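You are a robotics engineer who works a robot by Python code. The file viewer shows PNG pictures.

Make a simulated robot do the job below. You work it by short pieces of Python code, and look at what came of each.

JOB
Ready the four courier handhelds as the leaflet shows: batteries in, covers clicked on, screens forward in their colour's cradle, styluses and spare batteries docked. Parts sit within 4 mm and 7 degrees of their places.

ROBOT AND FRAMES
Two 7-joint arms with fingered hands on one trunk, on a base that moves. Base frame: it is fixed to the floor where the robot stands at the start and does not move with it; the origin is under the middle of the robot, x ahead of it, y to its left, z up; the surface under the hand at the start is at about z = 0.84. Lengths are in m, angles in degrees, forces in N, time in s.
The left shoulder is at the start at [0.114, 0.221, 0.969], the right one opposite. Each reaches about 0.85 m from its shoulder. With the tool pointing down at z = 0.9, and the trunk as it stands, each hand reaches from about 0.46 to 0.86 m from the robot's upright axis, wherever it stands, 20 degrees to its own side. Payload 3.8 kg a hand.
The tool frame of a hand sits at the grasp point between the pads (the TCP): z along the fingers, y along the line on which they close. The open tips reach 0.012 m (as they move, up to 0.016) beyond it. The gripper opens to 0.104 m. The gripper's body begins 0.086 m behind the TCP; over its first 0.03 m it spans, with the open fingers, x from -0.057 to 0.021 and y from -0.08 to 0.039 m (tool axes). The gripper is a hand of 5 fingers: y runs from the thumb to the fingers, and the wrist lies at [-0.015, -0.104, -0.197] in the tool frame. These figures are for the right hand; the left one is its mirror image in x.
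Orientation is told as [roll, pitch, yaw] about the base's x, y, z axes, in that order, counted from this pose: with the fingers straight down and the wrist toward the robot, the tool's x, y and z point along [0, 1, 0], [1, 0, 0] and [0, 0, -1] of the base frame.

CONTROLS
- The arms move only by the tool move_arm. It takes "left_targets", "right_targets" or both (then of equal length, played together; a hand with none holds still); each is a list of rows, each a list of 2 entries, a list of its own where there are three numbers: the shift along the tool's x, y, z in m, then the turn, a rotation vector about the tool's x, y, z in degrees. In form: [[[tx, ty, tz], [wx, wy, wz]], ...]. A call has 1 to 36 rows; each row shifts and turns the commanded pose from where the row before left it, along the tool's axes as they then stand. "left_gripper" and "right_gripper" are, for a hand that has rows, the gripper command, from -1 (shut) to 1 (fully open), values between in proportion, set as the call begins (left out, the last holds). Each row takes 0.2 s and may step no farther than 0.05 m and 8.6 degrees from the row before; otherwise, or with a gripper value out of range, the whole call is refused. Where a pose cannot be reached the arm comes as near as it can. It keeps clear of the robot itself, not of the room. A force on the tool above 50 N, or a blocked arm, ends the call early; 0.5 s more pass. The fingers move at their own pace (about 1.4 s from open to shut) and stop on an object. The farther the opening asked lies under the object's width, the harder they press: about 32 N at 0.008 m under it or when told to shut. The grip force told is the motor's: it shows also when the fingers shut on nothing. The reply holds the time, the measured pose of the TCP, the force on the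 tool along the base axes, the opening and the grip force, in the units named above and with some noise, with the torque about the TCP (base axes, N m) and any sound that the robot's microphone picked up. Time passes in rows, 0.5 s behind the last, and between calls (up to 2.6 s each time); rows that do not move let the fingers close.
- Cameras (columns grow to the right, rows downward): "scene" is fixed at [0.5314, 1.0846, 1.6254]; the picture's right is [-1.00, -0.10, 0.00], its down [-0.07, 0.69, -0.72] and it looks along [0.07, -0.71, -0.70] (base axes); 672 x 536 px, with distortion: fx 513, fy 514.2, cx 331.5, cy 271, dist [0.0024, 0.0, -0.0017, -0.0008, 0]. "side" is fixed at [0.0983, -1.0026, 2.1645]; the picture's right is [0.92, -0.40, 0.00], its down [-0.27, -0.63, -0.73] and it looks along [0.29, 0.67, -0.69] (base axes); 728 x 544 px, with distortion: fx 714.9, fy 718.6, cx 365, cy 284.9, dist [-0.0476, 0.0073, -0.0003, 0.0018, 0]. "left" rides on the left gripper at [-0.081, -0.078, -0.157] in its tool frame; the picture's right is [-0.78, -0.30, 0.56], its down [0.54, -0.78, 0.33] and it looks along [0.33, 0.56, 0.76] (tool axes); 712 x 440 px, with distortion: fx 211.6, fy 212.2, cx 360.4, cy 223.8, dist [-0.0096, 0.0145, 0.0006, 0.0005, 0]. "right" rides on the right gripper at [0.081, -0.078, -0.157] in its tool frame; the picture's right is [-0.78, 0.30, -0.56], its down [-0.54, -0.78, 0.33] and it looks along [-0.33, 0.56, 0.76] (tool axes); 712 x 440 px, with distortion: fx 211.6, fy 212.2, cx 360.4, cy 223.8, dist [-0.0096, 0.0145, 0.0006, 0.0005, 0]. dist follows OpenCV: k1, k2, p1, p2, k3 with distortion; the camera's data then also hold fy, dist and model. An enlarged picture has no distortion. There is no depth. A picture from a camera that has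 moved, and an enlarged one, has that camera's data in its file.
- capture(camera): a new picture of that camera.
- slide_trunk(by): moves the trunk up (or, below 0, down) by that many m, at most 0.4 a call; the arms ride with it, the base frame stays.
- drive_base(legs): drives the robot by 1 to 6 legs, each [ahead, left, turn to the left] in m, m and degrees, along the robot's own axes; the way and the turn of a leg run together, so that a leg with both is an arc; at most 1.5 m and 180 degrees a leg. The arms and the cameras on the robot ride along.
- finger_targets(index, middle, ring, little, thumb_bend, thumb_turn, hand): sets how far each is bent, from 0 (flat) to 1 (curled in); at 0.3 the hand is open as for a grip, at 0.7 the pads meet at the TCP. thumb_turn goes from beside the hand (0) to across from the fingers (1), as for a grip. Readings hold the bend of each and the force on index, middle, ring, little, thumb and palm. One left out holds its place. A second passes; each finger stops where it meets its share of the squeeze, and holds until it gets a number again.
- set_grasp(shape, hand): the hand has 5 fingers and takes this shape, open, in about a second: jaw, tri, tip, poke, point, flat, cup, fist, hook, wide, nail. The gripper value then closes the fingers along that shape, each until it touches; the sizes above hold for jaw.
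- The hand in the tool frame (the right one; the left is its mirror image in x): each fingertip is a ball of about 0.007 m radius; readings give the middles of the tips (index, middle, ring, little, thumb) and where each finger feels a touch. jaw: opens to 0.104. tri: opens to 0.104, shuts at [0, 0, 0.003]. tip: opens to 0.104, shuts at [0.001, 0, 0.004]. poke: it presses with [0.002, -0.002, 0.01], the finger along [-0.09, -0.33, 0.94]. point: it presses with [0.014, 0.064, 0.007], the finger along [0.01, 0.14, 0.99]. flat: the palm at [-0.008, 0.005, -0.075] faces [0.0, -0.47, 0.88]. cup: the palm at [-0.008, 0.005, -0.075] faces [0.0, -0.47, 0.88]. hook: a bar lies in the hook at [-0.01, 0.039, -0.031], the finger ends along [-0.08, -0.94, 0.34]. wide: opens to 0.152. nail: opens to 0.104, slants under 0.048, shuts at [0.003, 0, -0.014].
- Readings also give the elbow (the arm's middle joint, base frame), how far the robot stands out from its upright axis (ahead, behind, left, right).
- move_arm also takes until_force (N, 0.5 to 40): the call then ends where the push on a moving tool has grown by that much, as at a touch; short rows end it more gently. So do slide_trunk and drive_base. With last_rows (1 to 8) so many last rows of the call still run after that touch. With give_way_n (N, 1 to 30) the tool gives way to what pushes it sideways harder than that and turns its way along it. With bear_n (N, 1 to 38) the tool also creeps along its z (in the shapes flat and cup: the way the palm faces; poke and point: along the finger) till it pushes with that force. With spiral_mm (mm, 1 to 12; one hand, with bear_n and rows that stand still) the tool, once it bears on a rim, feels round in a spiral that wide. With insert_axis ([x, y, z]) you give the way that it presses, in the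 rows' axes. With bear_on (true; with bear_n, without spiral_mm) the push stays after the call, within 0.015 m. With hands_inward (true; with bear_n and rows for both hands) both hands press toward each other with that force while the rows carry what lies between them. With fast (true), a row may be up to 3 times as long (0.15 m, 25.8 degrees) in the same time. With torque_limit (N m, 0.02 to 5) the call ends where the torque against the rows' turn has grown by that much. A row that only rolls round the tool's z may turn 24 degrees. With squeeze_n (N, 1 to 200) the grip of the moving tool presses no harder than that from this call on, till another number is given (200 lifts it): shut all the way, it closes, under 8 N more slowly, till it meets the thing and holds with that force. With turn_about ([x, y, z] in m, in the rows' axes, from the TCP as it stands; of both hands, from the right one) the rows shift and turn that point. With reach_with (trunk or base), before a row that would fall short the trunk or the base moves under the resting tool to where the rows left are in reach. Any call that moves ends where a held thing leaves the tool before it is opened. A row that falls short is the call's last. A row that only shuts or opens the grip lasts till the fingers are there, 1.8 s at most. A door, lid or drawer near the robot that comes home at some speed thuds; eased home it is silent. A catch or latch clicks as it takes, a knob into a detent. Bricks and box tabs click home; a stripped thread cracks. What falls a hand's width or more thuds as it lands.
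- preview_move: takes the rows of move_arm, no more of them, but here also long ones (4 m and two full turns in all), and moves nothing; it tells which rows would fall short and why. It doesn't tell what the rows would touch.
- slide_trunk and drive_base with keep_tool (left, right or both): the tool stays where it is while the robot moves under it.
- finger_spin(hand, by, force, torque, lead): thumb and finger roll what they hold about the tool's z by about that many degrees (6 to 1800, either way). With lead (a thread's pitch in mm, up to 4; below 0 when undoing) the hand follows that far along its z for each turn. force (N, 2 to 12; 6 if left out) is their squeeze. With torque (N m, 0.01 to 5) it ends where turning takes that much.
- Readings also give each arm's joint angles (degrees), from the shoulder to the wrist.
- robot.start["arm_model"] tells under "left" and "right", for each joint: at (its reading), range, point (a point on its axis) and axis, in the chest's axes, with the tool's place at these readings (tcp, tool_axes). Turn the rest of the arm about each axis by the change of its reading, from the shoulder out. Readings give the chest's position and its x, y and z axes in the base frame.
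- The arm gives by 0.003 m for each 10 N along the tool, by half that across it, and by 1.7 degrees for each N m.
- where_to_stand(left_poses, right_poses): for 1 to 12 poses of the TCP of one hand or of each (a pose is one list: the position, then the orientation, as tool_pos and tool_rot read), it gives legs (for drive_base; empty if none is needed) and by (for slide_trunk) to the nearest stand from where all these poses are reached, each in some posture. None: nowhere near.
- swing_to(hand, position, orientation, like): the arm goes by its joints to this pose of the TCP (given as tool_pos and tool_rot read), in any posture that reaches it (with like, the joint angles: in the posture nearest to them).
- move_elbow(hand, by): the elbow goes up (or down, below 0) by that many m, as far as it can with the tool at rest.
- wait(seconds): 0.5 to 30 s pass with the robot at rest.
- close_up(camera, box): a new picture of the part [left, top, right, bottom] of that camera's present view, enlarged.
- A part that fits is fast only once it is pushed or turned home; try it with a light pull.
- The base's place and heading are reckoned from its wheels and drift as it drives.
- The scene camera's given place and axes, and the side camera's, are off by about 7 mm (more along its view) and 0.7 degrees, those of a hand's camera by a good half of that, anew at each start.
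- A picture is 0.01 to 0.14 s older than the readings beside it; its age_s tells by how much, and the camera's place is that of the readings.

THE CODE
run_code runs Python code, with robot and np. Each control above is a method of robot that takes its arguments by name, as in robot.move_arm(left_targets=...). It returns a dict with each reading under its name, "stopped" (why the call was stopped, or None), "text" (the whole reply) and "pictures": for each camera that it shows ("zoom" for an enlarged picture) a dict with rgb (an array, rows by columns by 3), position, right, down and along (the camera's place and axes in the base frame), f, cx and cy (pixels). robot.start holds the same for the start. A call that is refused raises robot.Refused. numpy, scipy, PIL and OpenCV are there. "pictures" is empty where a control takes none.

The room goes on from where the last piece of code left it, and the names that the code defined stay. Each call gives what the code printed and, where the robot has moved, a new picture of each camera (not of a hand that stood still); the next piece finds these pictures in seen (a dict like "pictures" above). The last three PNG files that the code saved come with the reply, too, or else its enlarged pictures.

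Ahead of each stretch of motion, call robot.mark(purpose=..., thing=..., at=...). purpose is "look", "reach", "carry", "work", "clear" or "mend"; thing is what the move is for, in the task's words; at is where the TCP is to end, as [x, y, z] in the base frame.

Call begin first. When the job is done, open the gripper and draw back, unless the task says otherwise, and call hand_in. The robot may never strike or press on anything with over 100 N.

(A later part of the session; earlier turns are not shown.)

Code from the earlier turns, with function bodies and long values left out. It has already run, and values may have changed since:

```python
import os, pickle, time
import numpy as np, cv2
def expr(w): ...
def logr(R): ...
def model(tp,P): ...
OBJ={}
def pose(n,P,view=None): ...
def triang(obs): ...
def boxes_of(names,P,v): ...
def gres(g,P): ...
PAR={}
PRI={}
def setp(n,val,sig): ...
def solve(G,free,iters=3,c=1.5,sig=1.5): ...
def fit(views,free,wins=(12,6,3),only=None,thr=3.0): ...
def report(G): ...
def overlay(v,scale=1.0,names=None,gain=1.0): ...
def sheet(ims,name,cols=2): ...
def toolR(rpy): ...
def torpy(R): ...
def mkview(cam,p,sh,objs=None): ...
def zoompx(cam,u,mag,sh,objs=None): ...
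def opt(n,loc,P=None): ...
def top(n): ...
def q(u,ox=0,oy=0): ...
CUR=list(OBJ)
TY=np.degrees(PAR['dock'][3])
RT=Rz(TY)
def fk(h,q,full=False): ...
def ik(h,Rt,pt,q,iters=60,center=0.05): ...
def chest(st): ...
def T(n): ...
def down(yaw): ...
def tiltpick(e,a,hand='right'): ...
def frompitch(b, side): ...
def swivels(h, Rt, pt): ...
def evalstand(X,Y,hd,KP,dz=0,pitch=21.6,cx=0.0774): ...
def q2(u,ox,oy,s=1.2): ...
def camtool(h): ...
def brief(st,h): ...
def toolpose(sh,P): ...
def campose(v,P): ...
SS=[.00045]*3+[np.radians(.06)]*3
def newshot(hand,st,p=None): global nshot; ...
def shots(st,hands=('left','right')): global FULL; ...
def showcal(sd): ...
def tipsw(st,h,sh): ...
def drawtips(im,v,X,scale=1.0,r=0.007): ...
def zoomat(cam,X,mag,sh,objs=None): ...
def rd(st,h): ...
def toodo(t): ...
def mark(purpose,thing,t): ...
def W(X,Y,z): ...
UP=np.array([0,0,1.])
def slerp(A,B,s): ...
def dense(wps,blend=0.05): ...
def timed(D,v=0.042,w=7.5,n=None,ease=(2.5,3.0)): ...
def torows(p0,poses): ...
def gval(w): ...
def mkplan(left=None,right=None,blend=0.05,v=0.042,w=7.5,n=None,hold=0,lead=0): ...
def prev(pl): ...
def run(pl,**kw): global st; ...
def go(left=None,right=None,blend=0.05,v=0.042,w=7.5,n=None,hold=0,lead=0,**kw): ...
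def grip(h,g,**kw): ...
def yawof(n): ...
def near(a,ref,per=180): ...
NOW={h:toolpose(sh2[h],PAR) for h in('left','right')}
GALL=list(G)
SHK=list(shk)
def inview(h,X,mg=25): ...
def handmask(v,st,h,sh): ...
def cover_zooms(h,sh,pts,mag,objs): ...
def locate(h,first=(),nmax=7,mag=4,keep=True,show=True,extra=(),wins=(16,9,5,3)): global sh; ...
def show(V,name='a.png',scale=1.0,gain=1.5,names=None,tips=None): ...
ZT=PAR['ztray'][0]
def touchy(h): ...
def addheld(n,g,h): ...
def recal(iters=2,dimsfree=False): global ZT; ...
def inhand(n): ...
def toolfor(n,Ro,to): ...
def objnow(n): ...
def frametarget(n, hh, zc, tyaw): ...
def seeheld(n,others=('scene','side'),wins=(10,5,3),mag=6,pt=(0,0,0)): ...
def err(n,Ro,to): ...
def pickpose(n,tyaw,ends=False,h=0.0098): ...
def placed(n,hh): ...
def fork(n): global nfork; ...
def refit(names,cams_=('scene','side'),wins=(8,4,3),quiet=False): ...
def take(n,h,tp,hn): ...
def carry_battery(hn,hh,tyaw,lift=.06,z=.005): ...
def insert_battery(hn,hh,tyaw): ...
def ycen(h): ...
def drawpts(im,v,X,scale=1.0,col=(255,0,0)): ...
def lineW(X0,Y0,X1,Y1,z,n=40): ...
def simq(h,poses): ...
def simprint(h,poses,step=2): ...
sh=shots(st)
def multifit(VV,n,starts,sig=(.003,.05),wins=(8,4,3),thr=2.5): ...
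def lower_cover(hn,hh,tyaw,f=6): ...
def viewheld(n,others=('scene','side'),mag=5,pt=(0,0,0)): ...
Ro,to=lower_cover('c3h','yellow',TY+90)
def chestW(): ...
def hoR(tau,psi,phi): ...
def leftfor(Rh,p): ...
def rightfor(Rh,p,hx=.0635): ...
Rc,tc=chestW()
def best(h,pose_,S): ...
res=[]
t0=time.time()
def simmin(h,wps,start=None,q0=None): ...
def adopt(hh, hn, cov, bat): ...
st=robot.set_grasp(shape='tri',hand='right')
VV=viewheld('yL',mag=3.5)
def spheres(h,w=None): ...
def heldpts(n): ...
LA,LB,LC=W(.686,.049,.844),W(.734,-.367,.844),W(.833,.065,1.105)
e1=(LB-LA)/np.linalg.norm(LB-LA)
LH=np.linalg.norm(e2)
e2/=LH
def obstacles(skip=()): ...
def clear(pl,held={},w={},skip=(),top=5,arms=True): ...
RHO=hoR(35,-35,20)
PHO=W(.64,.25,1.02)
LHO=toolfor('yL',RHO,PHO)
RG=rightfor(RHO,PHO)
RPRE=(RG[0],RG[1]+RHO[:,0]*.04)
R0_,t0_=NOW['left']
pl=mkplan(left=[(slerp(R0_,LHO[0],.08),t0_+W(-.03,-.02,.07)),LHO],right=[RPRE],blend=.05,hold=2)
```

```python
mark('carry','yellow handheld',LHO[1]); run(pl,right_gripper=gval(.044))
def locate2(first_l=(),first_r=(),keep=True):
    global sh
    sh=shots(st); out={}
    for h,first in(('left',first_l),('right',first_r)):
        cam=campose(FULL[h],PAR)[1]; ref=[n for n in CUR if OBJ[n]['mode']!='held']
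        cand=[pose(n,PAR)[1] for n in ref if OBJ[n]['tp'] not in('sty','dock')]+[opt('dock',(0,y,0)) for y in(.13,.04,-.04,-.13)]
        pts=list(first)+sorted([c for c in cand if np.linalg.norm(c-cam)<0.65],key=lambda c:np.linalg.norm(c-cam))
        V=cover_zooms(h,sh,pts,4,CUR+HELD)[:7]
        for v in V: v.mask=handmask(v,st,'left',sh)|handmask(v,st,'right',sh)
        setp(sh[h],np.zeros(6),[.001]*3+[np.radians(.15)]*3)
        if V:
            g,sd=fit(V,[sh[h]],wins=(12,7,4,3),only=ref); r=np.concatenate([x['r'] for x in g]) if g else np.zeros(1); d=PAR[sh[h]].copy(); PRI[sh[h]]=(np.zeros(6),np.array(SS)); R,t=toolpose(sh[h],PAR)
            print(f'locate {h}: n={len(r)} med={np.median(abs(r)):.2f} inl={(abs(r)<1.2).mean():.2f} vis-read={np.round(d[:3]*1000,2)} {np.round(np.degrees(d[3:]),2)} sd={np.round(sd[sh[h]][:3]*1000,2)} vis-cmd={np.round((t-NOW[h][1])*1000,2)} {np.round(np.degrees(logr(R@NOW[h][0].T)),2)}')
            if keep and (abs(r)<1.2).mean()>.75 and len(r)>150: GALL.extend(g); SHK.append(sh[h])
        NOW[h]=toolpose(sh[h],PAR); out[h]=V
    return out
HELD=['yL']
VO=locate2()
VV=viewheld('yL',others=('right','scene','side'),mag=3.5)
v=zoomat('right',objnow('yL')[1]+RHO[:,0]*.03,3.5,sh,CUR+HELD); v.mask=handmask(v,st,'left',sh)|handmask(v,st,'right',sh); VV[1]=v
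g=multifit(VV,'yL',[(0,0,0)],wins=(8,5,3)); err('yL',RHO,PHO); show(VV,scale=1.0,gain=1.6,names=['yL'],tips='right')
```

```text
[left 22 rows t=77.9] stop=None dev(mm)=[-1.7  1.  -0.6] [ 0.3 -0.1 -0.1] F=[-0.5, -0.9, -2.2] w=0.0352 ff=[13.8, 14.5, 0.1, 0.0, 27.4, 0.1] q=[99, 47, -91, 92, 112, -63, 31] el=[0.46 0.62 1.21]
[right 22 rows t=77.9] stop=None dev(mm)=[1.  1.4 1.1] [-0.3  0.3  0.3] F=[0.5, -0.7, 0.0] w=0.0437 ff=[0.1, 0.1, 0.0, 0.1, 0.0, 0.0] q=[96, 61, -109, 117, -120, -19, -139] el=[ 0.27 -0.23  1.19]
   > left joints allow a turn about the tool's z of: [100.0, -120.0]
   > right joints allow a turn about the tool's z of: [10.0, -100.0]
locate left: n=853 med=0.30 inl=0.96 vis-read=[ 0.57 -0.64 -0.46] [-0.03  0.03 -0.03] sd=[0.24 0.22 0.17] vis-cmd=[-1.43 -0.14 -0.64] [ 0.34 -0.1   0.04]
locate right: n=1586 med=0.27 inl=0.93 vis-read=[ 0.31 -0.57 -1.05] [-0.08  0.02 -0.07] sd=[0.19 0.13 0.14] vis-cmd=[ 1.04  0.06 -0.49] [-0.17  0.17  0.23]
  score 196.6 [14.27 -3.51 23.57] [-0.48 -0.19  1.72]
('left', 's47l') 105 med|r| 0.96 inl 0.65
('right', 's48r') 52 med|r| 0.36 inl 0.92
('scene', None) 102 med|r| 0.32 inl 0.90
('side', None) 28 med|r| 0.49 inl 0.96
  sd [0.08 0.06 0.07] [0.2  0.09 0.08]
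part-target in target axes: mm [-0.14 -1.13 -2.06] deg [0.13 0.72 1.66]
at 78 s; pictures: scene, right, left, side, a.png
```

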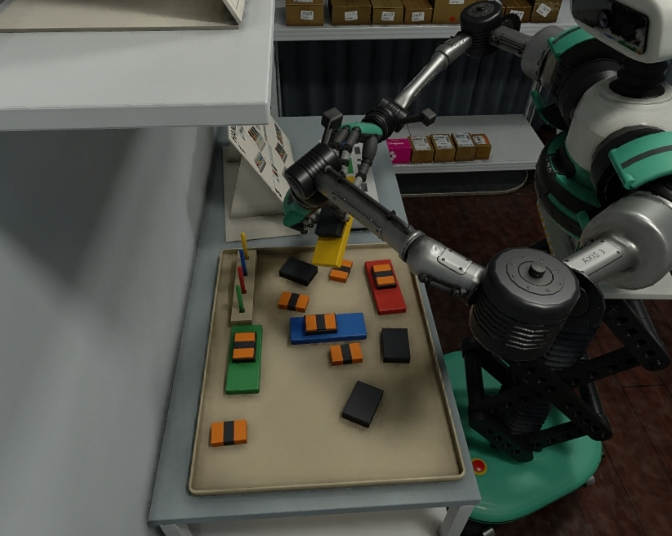

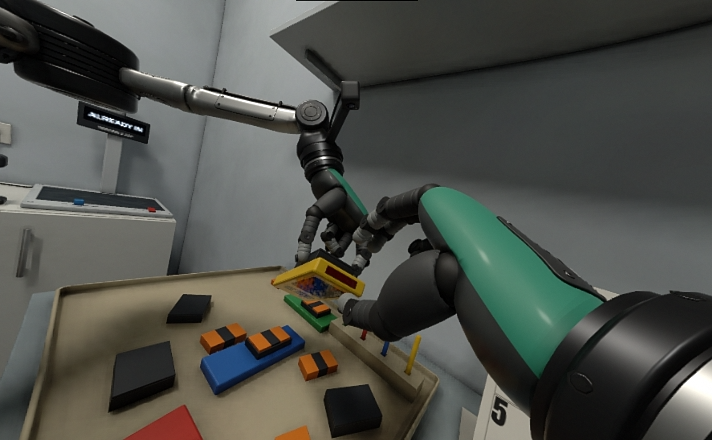

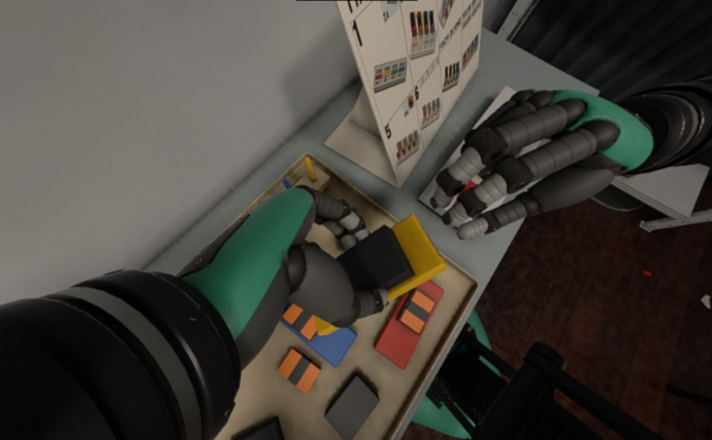

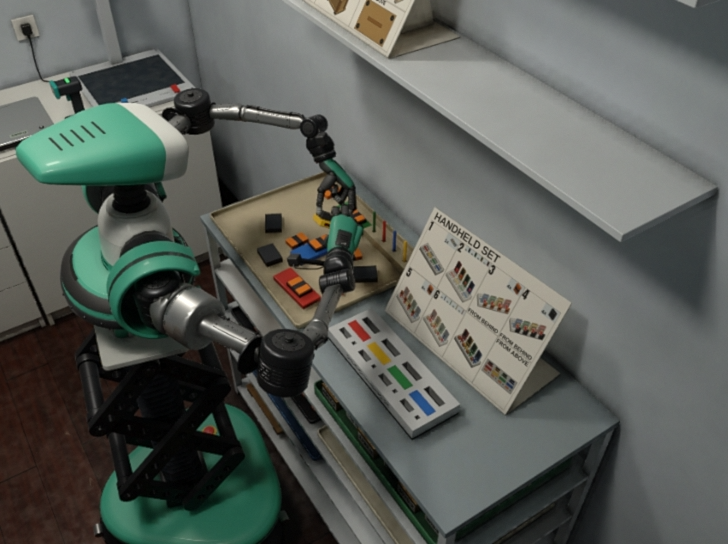

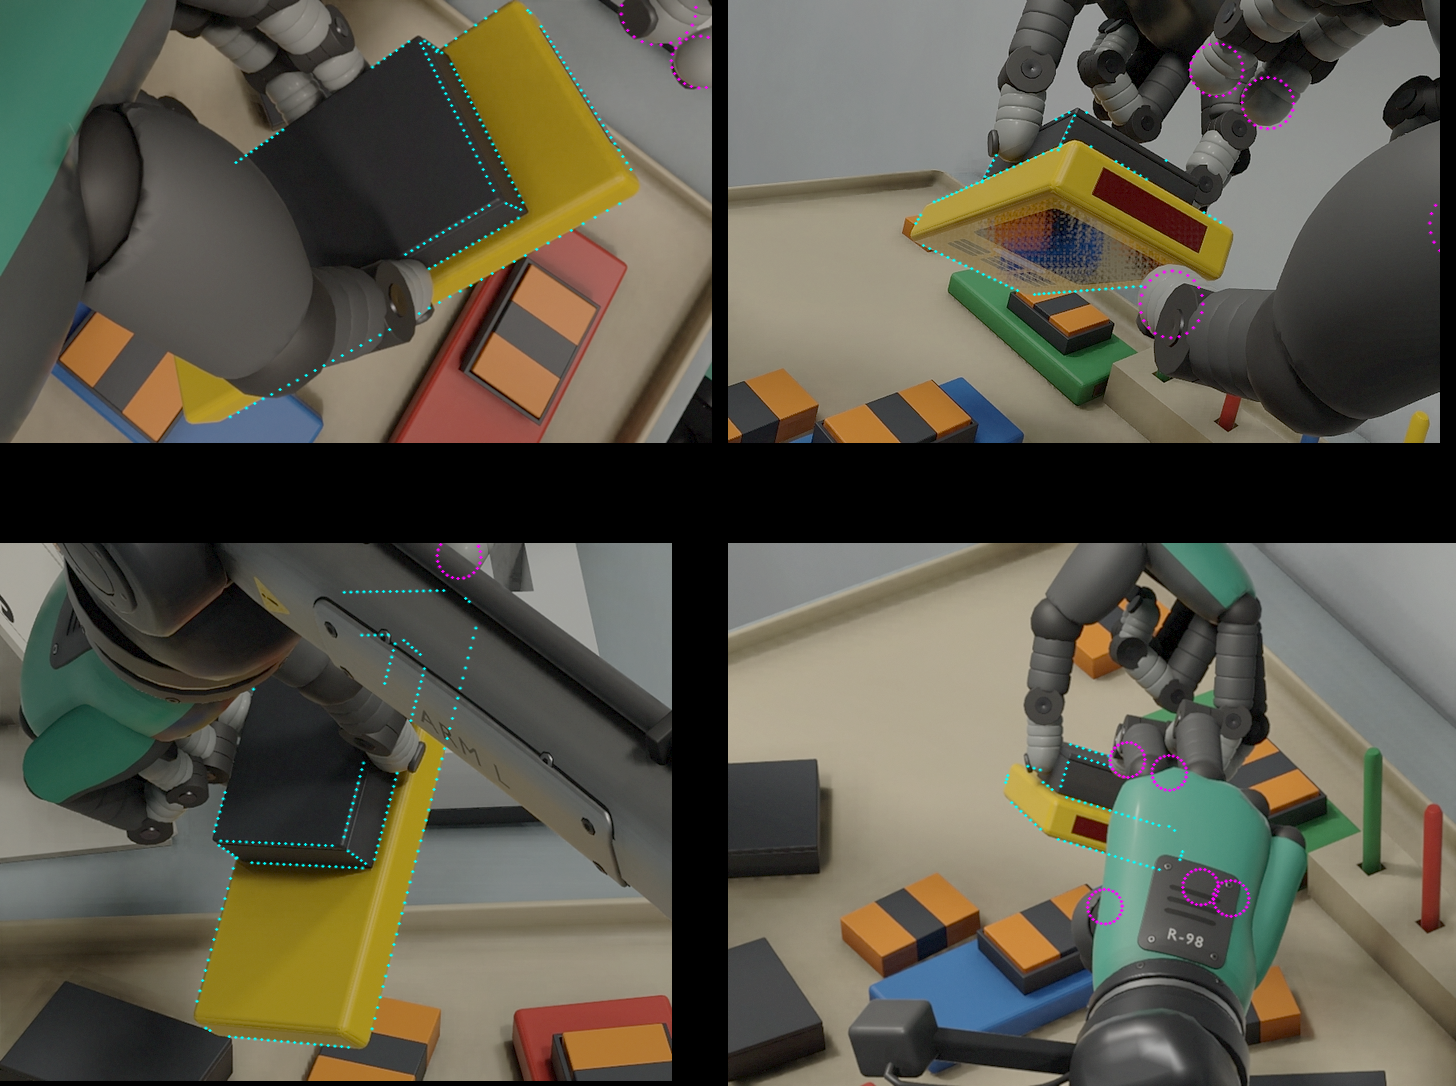

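```python
sd=recal(); 
for h in NOW: NOW[h]=toolpose(sh[h],PAR)
g=multifit(VV,'yL',[(0,0,0)],wins=(5,3))
Rh_,ph_=objnow('yL'); RG=rightfor(Rh_,ph_,.0632)
pl=mkplan(right=[(RG[0],RG[1]+Rh_[:,0]*.02),RG],v=.014,blend=.012); p=prev(pl); print(p.split('\n')[0])
mark('reach','yellow handheld',RG[1]); run(pl)
run({'right':[NOW['right']]*4},right_gripper=-1,squeeze_n=26); print(st['right_fingertips'],st['right_touch'],brief(st,'left'))
VO=locate2(keep=False)
VV=viewheld('yL',others=('right','scene','side'),mag=3.5); g=multifit(VV,'yL',[(0,0,0)],wins=(8,5,3)); show(VV,scale=1.0,gain=1.6,names=['yL'],tips='right')
Rh_,ph_=objnow('yL'); print('in right',NOW['right'][0].T@(ph_-NOW['right'][1])*1000)
```

```text
ztray [844.2849] [0.4936]
cam_scene [ 7.1466 -5.4948  5.1767] [-0.1602 -0.0407 -0.5399] [0.7125 0.475  0.4449] [0.0123 0.0366 0.035 ]
cam_side [ 1.3566 -3.3549  4.1606] [-0.0996  0.3469  0.0564] [1.3266 0.7403 0.6653] [0.0178 0.0382 0.0353]
cam_left [-2.7823 -1.0422 -3.0625] [ 0.1461  0.0169 -0.3124] [0.2977 0.302  0.3957] [0.0254 0.0218 0.031 ]
cam_right [-1.2534 -3.3909  9.3611] [0.152  0.1854 0.1649] [0.5021 0.4721 0.3851] [0.0424 0.0474 0.0418]
drift1 [-0.001  -0.004  -0.0036] [0.0003 0.0004 0.0006]
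  score 208.4 [13.74 -3.19 22.7 ] [-0.56 -0.13  1.63]
('left', 's47l') 101 med|r| 0.41 inl 0.75
('right', 's48r') 52 med|r| 0.32 inl 0.92
('scene', None) 100 med|r| 0.24 inl 0.91
('side', None) 28 med|r| 0.36 inl 0.96
  sd [0.07 0.06 0.07] [0.19 0.08 0.08]
every row is in reach
[right 6 rows t=79.6] stop=None dev(mm)=[0.5 0.6 0.6] [0.1 0.3 0. ] F=[0.1, 0.5, -0.2] w=0.0437 ff=[0.0, 0.1, 0.0, 0.0, 0.0, 0.0] q=[88, 54, -104, 112, -114, -20, -147] el=[ 0.3  -0.22  1.17]
   > right joints allow a turn about the tool's z of: [10.0, -100.0]
[right 4 rows t=81.9] stop=None dev(mm)=[0.7 1.  1.1] [ 0.2  0.1 -0.1] F=[-1.1, 0.9, 0.9] w=0.0074 ff=[13.1, 12.6, 0.0, 0.0, 24.7, 0.0] q=[88, 54, -104, 112, -114, -20, -147] el=[ 0.3  -0.22  1.17]
   > right joints allow a turn about the tool's z of: [10.0, -100.0]
[[0.0078, 0.0113, 0.0043], [-0.0069, 0.0109, 0.0029], [-0.0243, -0.0079, -0.0622], [-0.0364, -0.0078, -0.0675], [0.0003, -0.0139, 0.0031]] [[0.0082, 0.0073, 0.0046], [-0.0058, 0.0073, 0.0035], None, None, [-0.0003, -0.0087, 0.0024]] left: pos [0.6009, 0.3529, 1.0434] rot [-33.5, 19.4, -25.3] F [0.1, -0.5, -2.8] w 0.0348 g 28.0 ff [14.1, 15.7, 0.0, 0.0, 28.6, 0.0] q [98.7, 47.3, -90.8, 92.1, 112.1, -63.3, 31.5] el [0.3525, 0.6914, 1.2141]
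locate left: n=865 med=0.20 inl=0.96 vis-read=[ 0.12 -0.29 -0.33] [-0.08 -0.03  0.07] sd=[0.23 0.22 0.15] vis-cmd=[-0.11 -0.   -0.14] [-0.02 -0.09  0.01]
locate right: n=1584 med=0.23 inl=0.95 vis-read=[ 0.06  0.44 -0.59] [0.02 0.02 0.1 ] sd=[0.16 0.12 0.12] vis-cmd=[ 0.3   1.   -0.04] [ 0.22  0.17 -0.07]
  score 221.2 [14.05 -2.71 22.65] [-0.3   0.18 -0.32]
('left', 's49l') 84 med|r| 0.41 inl 0.87
('right', 's50r') 75 med|r| 0.23 inl 0.99
('scene', None) 99 med|r| 0.28 inl 0.90
('side', None) 20 med|r| 0.29 inl 1.00
  sd [0.07 0.04 0.04] [0.12 0.05 0.06]
in right [-0.7445 -0.7695 62.6479]
at 82 s; pictures: scene, right, side, a.png
```

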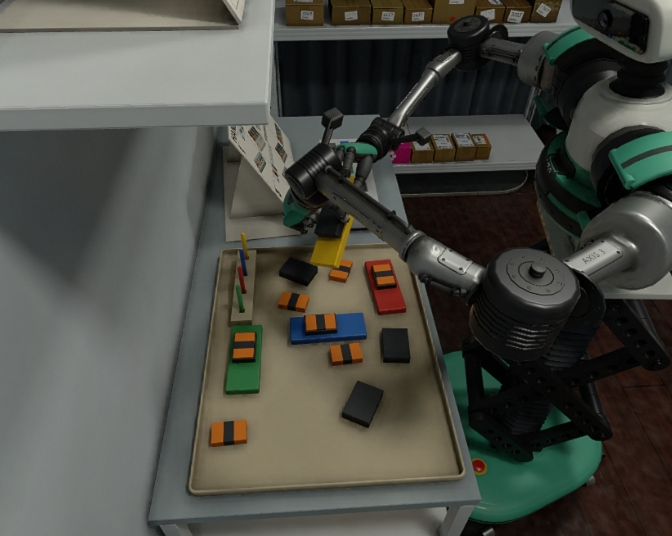

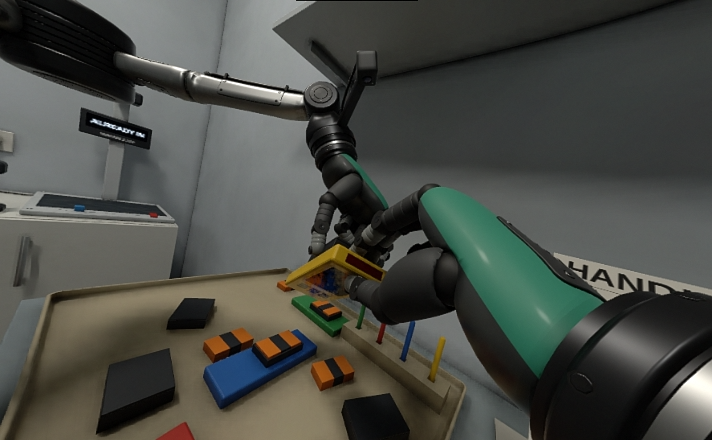

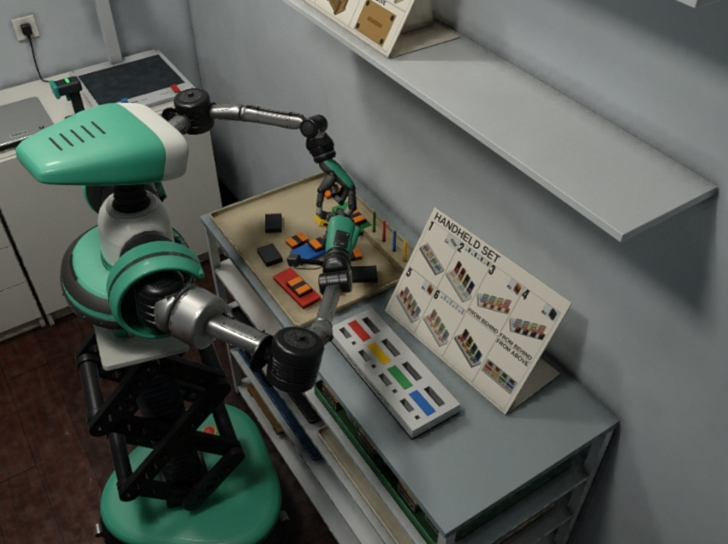

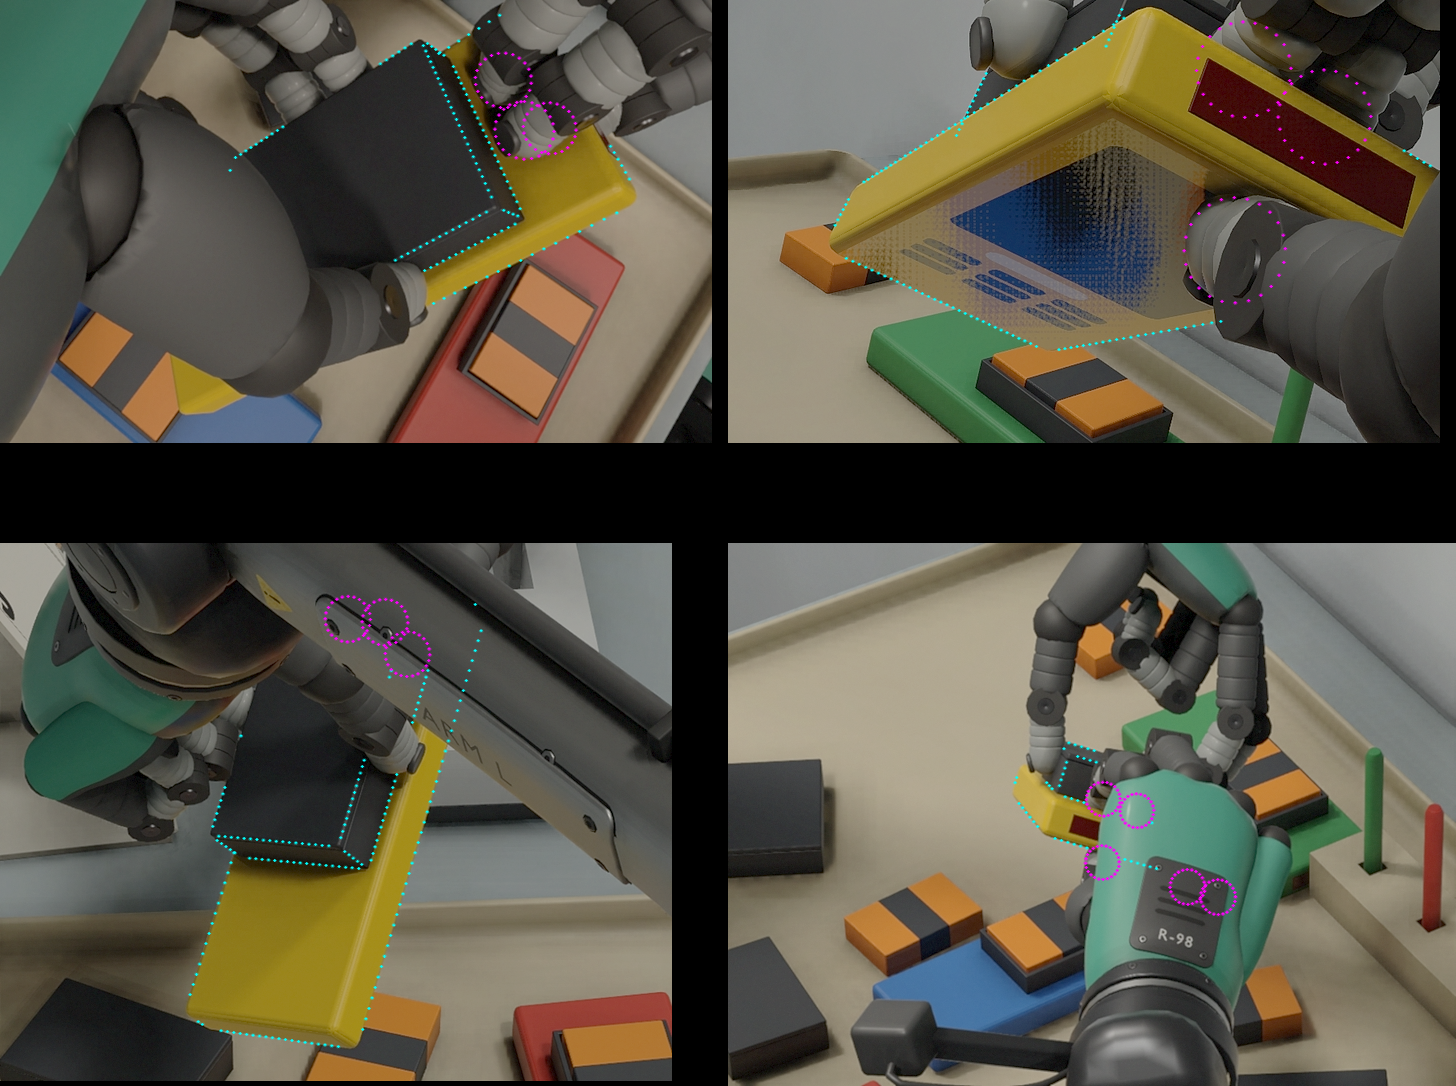

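```python
def passto(nL,nR):
    Rh_,ph_=objnow(nL); Rt,tt=NOW['right']; OBJ[nR]=dict(tp='hhc',mode='held',hand='right',R0=Rt.T@Rh_); setp(nR,np.r_[Rt.T@(ph_-tt),0,0,0],[.003]*3+[.1]*3); HELD[:]=[nR]
passto('yL','yR')
mark('clear','yellow handheld',NOW['left'][1]+RHO[:,2]*.04)
grip('left',gval(.066)); print(brief(st,'right'),st['right_fingertips'])
VO=locate2(keep=False)
VV=viewheld('yR',others=('left','scene','side'),mag=3.5)
def droopstarts(n):
    # turn about the grip, not about the handheld's centre
    S=[]; R0=OBJ[n]['R0']; p=PAR[n][:3]
    for a in(0,2.5,5,8):
        for b in(0,2.5,5):
            w=np.radians([0,-a,-b]); q=R0@expr(w)@R0.T@p-p; S.append(tuple(q*1000)+tuple(np.degrees(w)))
    return S
g=multifit(VV,'yR',droopstarts('yR'),wins=(12,6,3)); show(VV,scale=1.0,gain=1.6,names=['yR'],tips='left')
```

```text
[left 1 rows t=83.5] stop=None dev(mm)=[ 0.3  0.6 -0.2] [ 0.1  0.1 -0.1] F=[-0.3, -0.6, 0.9] w=0.0673 ff=[0.1, 0.0, 0.0, 0.0, 0.0, 0.1] q=[99, 47, -91, 92, 112, -63, 31] el=[0.46 0.63 1.21]
   > left joints allow a turn about the tool's z of: [100.0, -120.0]
right: pos [0.5805, 0.304, 1.0528] rot [34.4, -50.8, 37.9] F [0.0, -0.5, -1.1] w 0.0081 g 26.2 ff [14.5, 10.5, 0.0, 0.0, 26.9, 0.0] q [87.9, 54.4, -104.1, 112.5, -114.0, -19.9, -147.4] el [0.3287, -0.1631, 1.169] [[0.0073, 0.0106, 0.0042], [-0.0124, 0.0106, 0.0033], [-0.0254, -0.0037, -0.0661], [-0.0367, -0.0052, -0.0704], [-0.0016, -0.0139, 0.0027]]
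locate left: n=876 med=0.21 inl=0.95 vis-read=[-0.02 -0.3  -0.35] [-0.03 -0.04  0.06] sd=[0.23 0.21 0.15] vis-cmd=[-0.02 -0.11 -0.11] [ 0.01  0.1  -0.02]
locate right: n=1578 med=0.23 inl=0.95 vis-read=[-0.2   0.4  -0.59] [-0.04  0.01  0.08] sd=[0.16 0.12 0.12] vis-cmd=[ 0.24 -0.22 -0.72] [-0.28  0.02 -0.  ]
  score 206.4 [-5.87 -5.05 62.37] [-3.05 -4.11 -3.72]
  score 201.3 [-5.88 -5.06 62.38] [-3.04 -4.1  -3.72]
  score 88.7 [-4.64 -5.37 62.4 ] [-0.77 -4.63 -4.67]
  score 86.1 [-7.11 -7.64 61.39] [ 1.21 -7.67 -5.34]
('right', 's52r') 56 med|r| 0.19 inl 0.96
('left', 's51l') 92 med|r| 0.49 inl 0.80
('scene', None) 106 med|r| 0.48 inl 0.88
('side', None) 21 med|r| 0.47 inl 1.00
  sd [0.05 0.07 0.07] [0.18 0.1  0.07]
at 84 s; pictures: scene, left, side, a.png
```

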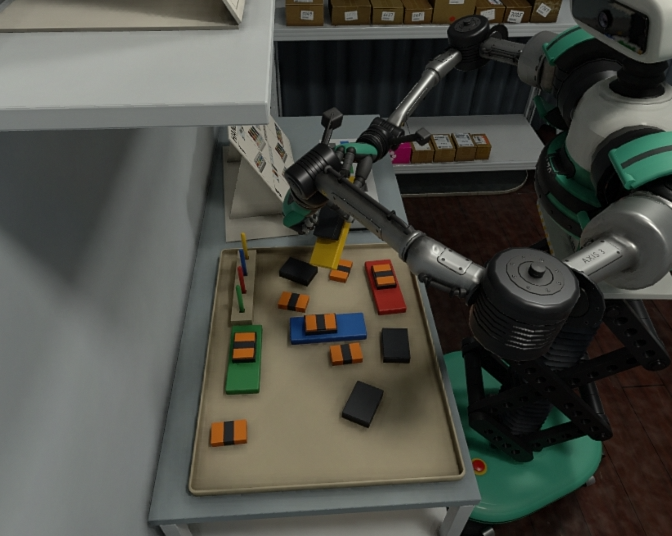

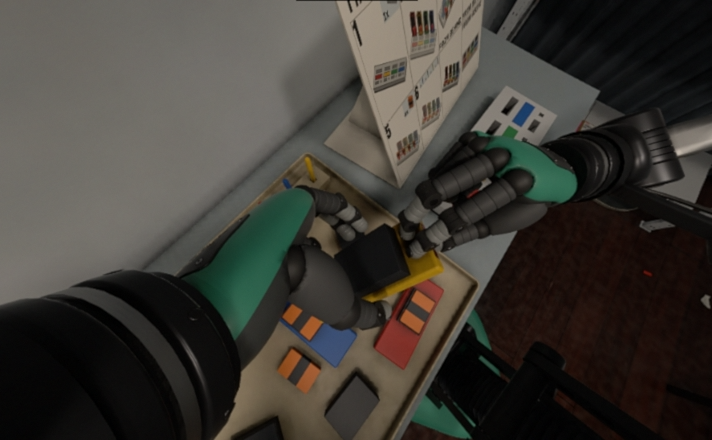

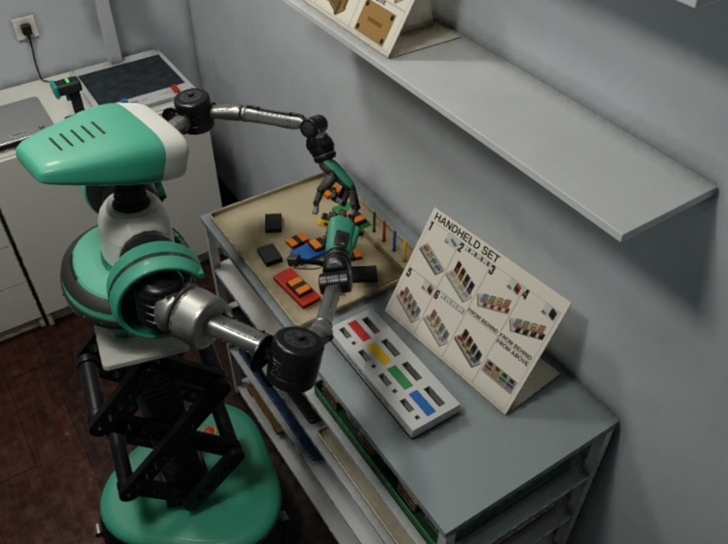

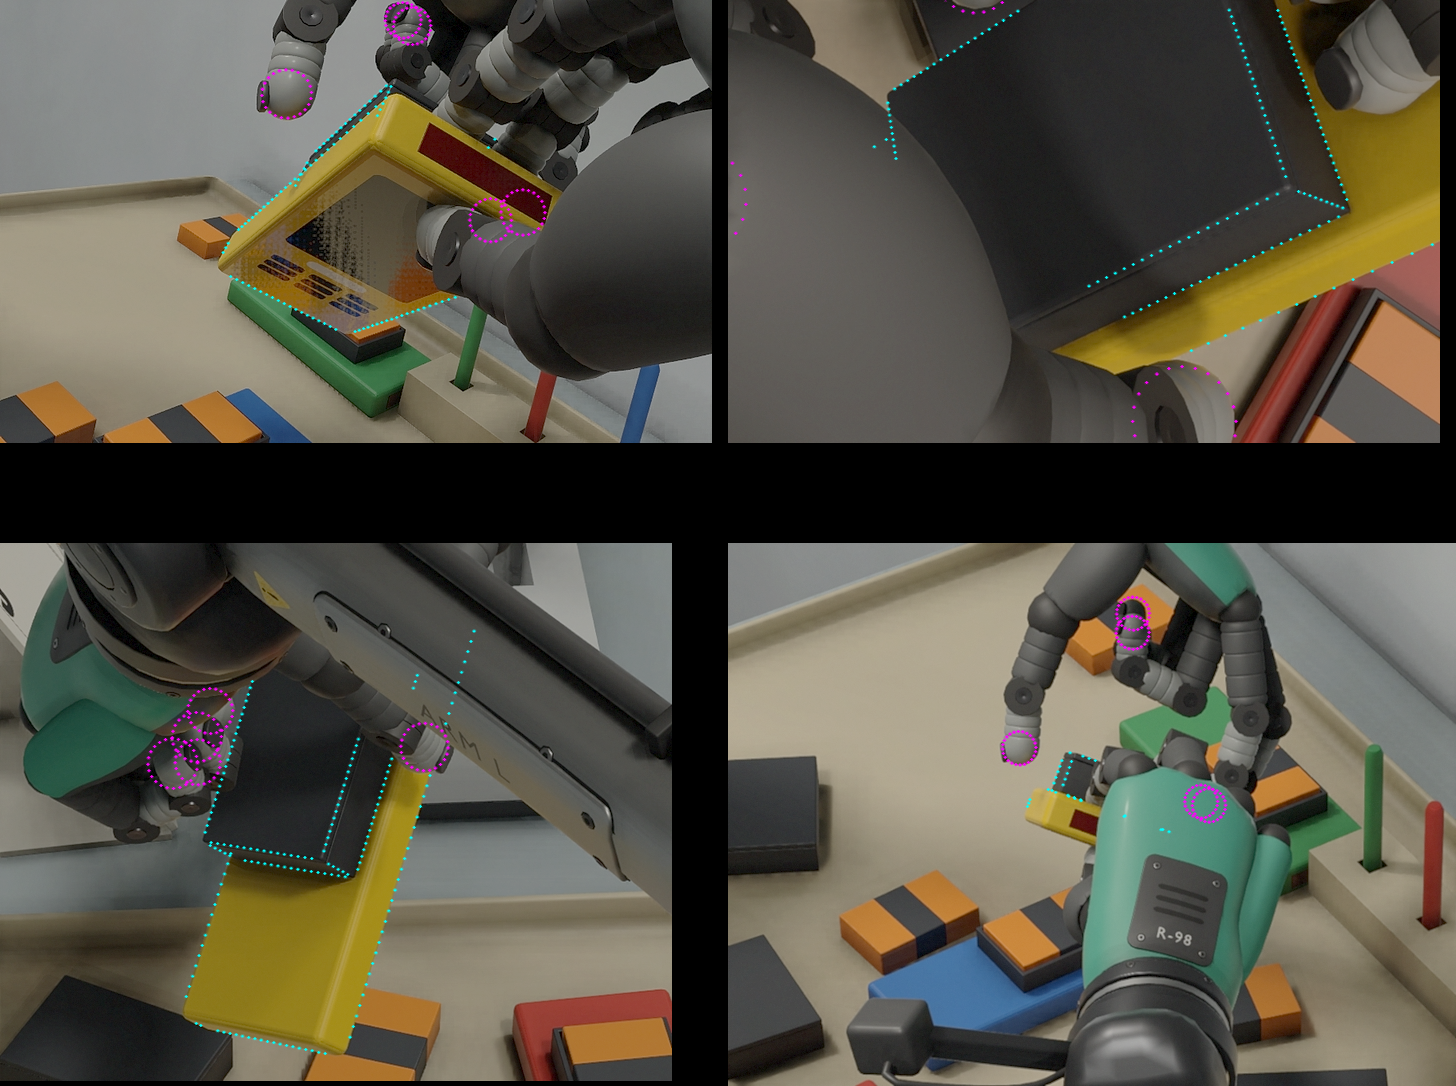

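```python
SLOT=dict(red=0,yellow=1,green=2,blue=3)
def slotpose(i,gap,key='d_hs',L=.145):
    Rd,td=pose('dock',PAR); a=PAR[key]; return Rd@np.array([[0,0,1],[0,-1,0],[1,0,0.]]).T,td+Rd@np.array([a[0],(1.5-i)*PAR['d_dock'][3]+a[1],L/2+gap])
def plan_dock(nR,col,leftwps,gap=.009):
    Ro,to=slotpose(SLOT[col],gap); Rt,tt=toolfor(nR,Ro,to); R0_,t0_=NOW['right']
    pr=timed(dense([NOW['right'],(slerp(R0_,Rt,.55),(t0_+tt)/2+W(-.01,0,.045)),(Rt,tt+.03*UP),(Rt,tt)],[.08,.025]),w=7.0)
    pr=[NOW['right']]*2+pr+[pr[-1]]*2
    RL,tL=NOW['left']; D=dense([NOW['left'],(RL,tL-RL[:,2]*.035)]+leftwps,.03); pL=timed(D); n=max(len(pL),len(pr))
    pL=timed(D,n=min(n-1,len(pL)+4)); return {'left':pL+[pL[-1]]*(n-len(pL)),'right':pr+[pr[-1]]*(n-len(pr))},Ro,to
PAR['yR'][:]=np.r_[-.002,-.0015,.0625,np.radians([-1.5,-.7,-1])]
Rg,tg=pickpose('c4',TY,h=.0115)
pl,Ro,to=plan_dock('yR','yellow',[(Rg,tg+.07*UP),(Rg,tg+.028*UP)])
clear(pl,held={'right':'yR'},top=7); p=prev(pl); print(p.split('\n')[0]); simprint('left',pl['left'],5)
if p.startswith('every'):
    mark('carry','yellow handheld',pl['right'][-1][1]-.04*UP); run(pl,left_gripper=gval(.062))
    VO=locate2(first_l=[tg],first_r=[to-.07*UP])
    VV=viewheld('yR',others=('scene','side'),mag=4,pt=(-.03,0,0))
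    def turnstarts(n,A=(-2,0,2),B=(-2,0,2)):
        S=[]; R0=OBJ[n]['R0']; p=PAR[n][:3]
        for a in A:
            for b in B:
                w=np.radians([0,a,b]); q=R0@expr(w)@R0.T@p-p; S.append(tuple(q*1000)+tuple(np.degrees(w)))
        return S
    g=multifit(VV,'yR',turnstarts('yR'),wins=(12,6,3)); err('yR',Ro,to); show(VV,scale=1.1,gain=1.5,names=['yR','dock'])
```

```text
clearance: lr 3-83 9mm@0; r/dock held 11mm@14; l/c4 hand3 19mm@14; l/table hand8 31mm@14; r/table held 47mm@14; l/b6 hand1 55mm@14; r/leaflet held 79mm@8
every row is in reach
0 [ 98  47 -88  91 112 -65  31] err 0.0000 mg 50 el [0.46 0.62 1.21] wr [0.68 0.37 1.23]
5 [ 92  67 -84 108  97 -63  26] err 0.0000 mg 36 el [0.4  0.69 1.19] wr [0.63 0.46 1.21]
10 [ 81  92 -85 124  79 -48  18] err 0.0000 mg 20 el [0.28 0.75 1.2 ] wr [0.54 0.55 1.15]
15 [ 70  95 -87 124  67 -35  20] err 0.0000 mg 20 el [0.27 0.75 1.2 ] wr [0.52 0.58 1.08]
16 [ 69  95 -86 124  67 -35  20] err 0.0000 mg 20 el [0.27 0.75 1.2 ] wr [0.52 0.58 1.08]
[left 17 rows t=87.0] stop=None dev(mm)=[ 0.6  0.8 -0.7] [ 0.   0.  -0.5] F=[-0.6, -0.2, 0.1] w=0.0626 ff=[0.1, 0.0, 0.0, 0.0, 0.0, 0.1] q=[86, 95, -103, 123, 67, -36, 18] el=[0.27 0.76 1.2 ]
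[right 17 rows t=87.0] stop=None dev(mm)=[-1.7 -3.   0.9] [ 0.2 -0.1  0.1] F=[1.4, 0.0, -2.4] w=0.0059 ff=[13.2, 10.4, 0.0, 0.0, 23.5, 0.0] q=[95, 74, -87, 114, -107, 59, -145] el=[ 0.21 -0.25  1.2 ]
   > left joints allow a turn about the tool's z of: [190.0, -140.0]
   > right joints allow a turn about the tool's z of: [330.0, -10.0]
locate left: n=1717 med=0.37 inl=0.89 vis-read=[ 0.22  0.56 -0.09] [ 0.01  0.08 -0.04] sd=[0.05 0.06 0.11] vis-cmd=[ 0.7   0.34 -0.37] [ 0.12 -0.09 -0.39]
locate right: n=1719 med=0.17 inl=0.97 vis-read=[ 0.84  0.7  -0.28] [ 0.01  0.04 -0.03] sd=[0.08 0.06 0.08] vis-cmd=[-1.07 -1.94 -0.14] [ 0.22 -0.17  0.12]
  score 163.7 [-4.08 -5.08 62.94] [-5.94 -3.21 -5.02]
  score 112.9 [-3.13 -4.59 63.52] [-5.36 -2.9  -3.64]
  score 82.4 [-1.33 -3.14 63.2 ] [-5.41 -0.91 -1.16]
  score 79.7 [-1.14 -3.71 64.89] [-3.66 -2.66 -0.18]
('right', 's54r') 66 med|r| 0.33 inl 0.94
('scene', None) 63 med|r| 0.32 inl 0.90
('side', None) 74 med|r| 0.44 inl 0.93
  sd [0.07 0.06 0.19] [0.16 0.07 0.1 ]
part-target in target axes: mm [-0.74  3.65 -4.69] deg [-4.33 -2.29 -3.83]
at 87 s; pictures: scene, right, left, side, a.png
```

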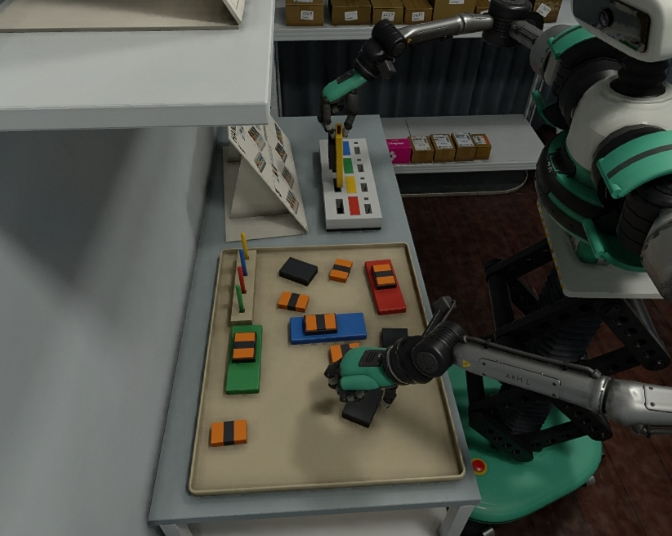

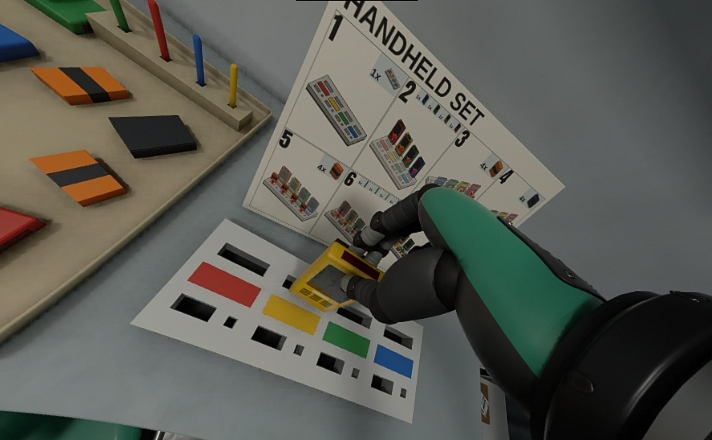

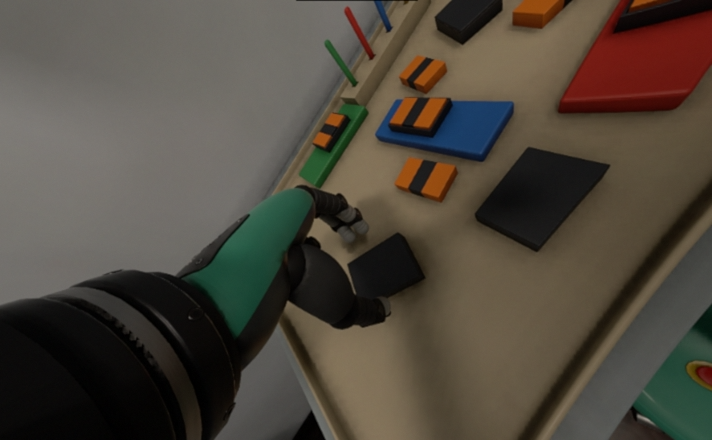

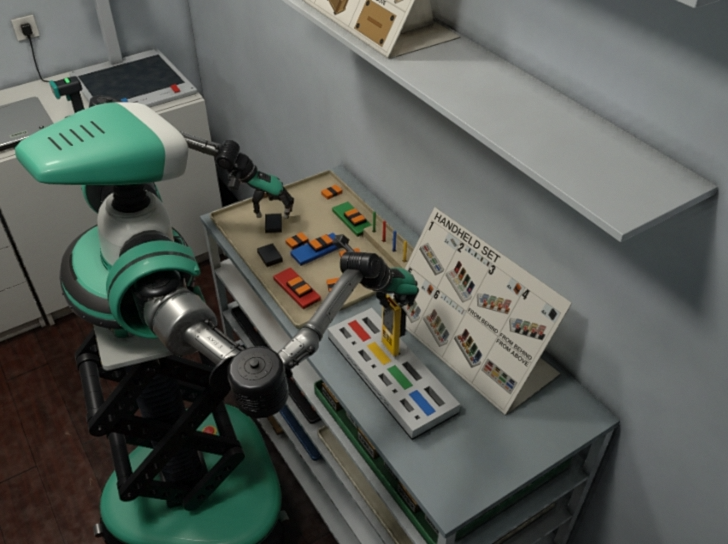

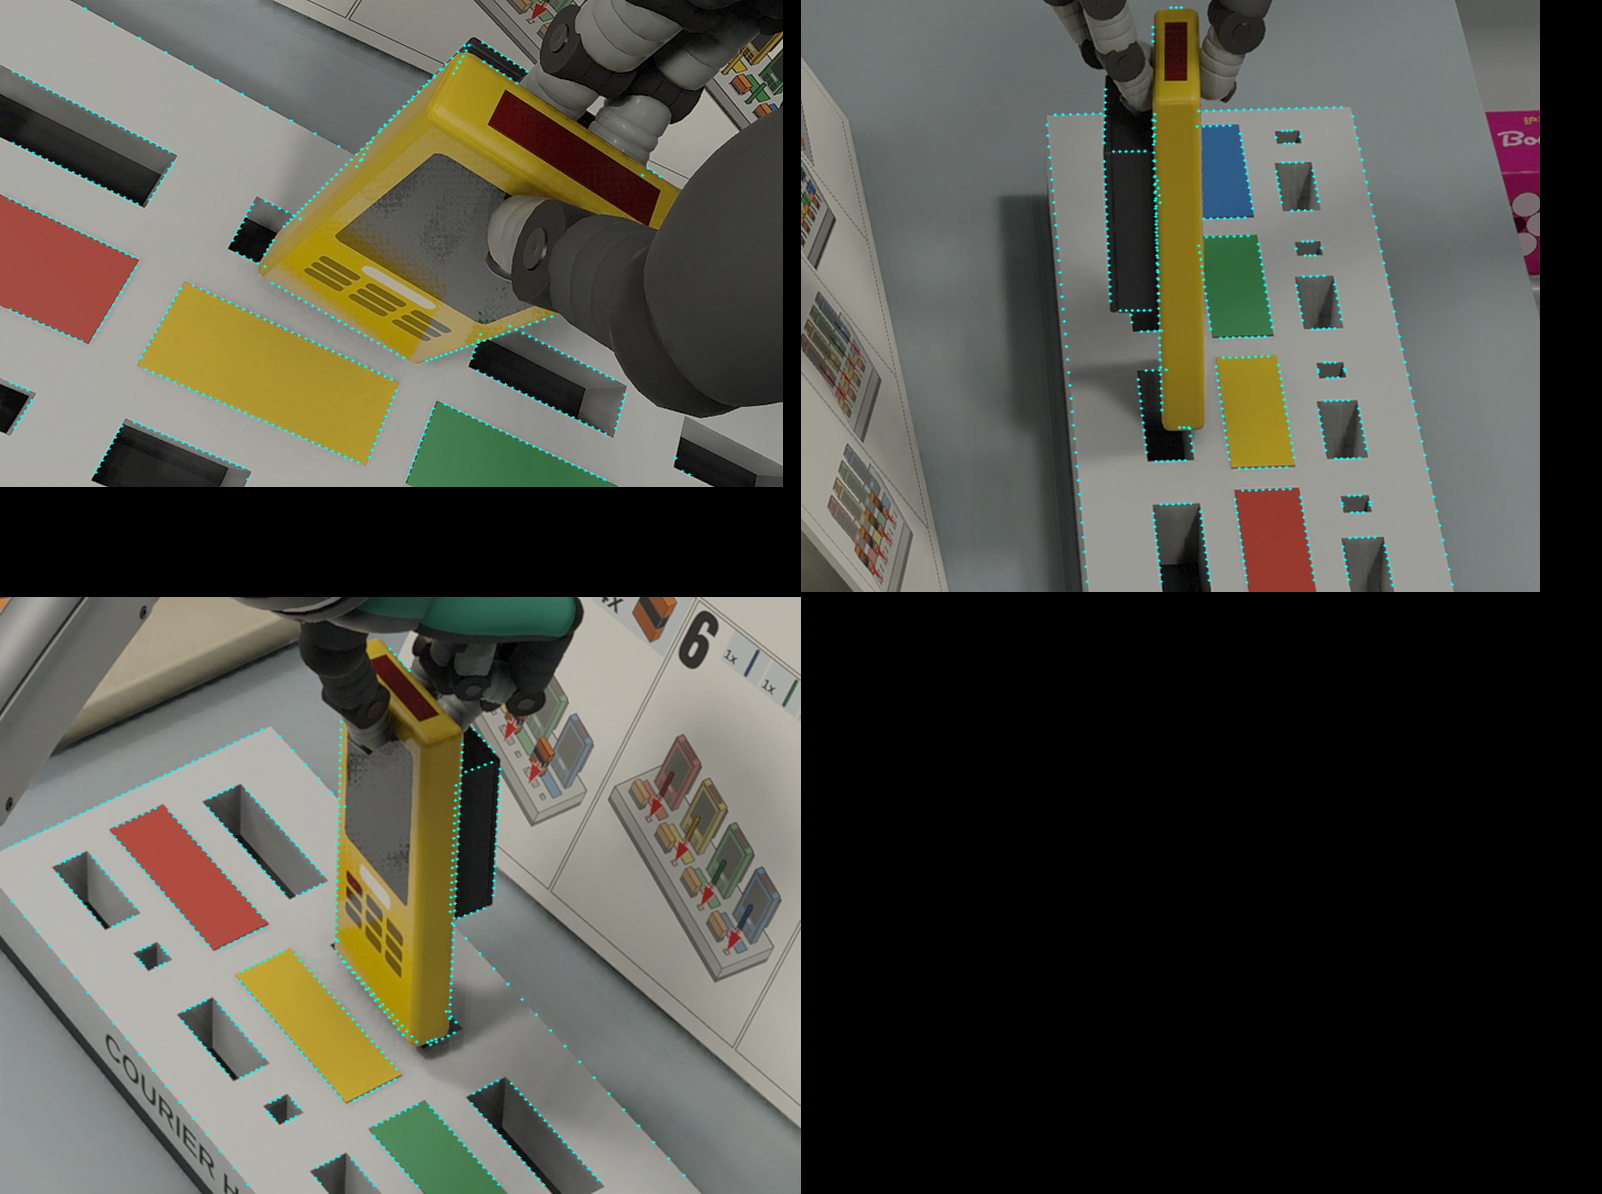

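```python
def footerr(n,Ro,to,L=.145):
    R,t=objnow(n); f=t-R[:,0]*L/2; f0=to-Ro[:,0]*L/2; print('foot-target (up, -Y, +X) mm',np.round(Ro.T@(f-f0)*1000,2),'deg',np.round(np.degrees(logr(Ro.T@R)),2)); return Ro.T@(f-f0)
def locR(first,keep=True):
    return locate('right',first=first,keep=keep,wins=(12,7,4,3))
Ro,to=slotpose(1,.003)
go(right=[toolfor('yR',Ro,to)],n=3,hold=2)
V=locR([to-.07*UP]); VV=viewheld('yR',others=('scene','side'),mag=4,pt=(-.03,0,0)); g=multifit(VV,'yR',turnstarts('yR',(0,1),(0,1)),wins=(8,5,3)); footerr('yR',Ro,to); show(VV[:2],scale=1.1,gain=1.5,names=['yR','dock'])
```

```text
[right 5 rows t=88.5] stop=None dev(mm)=[ 1.4  0.9 -0.2] [ 0.1 -0.2 -0.3] F=[-0.9, -0.9, -2.4] w=0.0052 ff=[12.9, 12.8, 0.0, 0.1, 25.5, 0.0] q=[93, 76, -87, 113, -102, 52, -152] el=[ 0.2  -0.26  1.2 ]
   > right joints allow a turn about the tool's z of: [340.0, -10.0]
locate right: n=1913 med=0.17 inl=0.98 vis-read=[-0.39 -0.72  0.39] [0.03 0.   0.01] sd=[0.07 0.05 0.07] vis-cmd=[ 0.65  0.49 -0.29] [-0.03 -0.2  -0.32]
  score 41.8 [-4.69 -4.94 61.95] [-4.61 -3.15 -3.34]
  score 36.6 [-2.26 -3.57 63.34] [-4.8  -2.53 -3.91]
  score 33.8 [-3.34 -4.59 62.56] [-4.74 -3.38 -4.86]
  score 27.3 [-4.01 -4.23 61.82] [-5.54 -2.35 -4.94]
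('right', 's56r') 26 med|r| 0.58 inl 0.81
('scene', None) 12 med|r| 0.95 inl 0.67
('side', None) 35 med|r| 0.94 inl 0.71
  sd [0.14 0.14 0.4 ] [0.39 0.16 0.23]
foot-target (up, -Y, +X) mm [ 0.65 -1.6   1.37] deg [1.07 0.22 1.58]
at 88 s; pictures: scene, right, side, a.png
```

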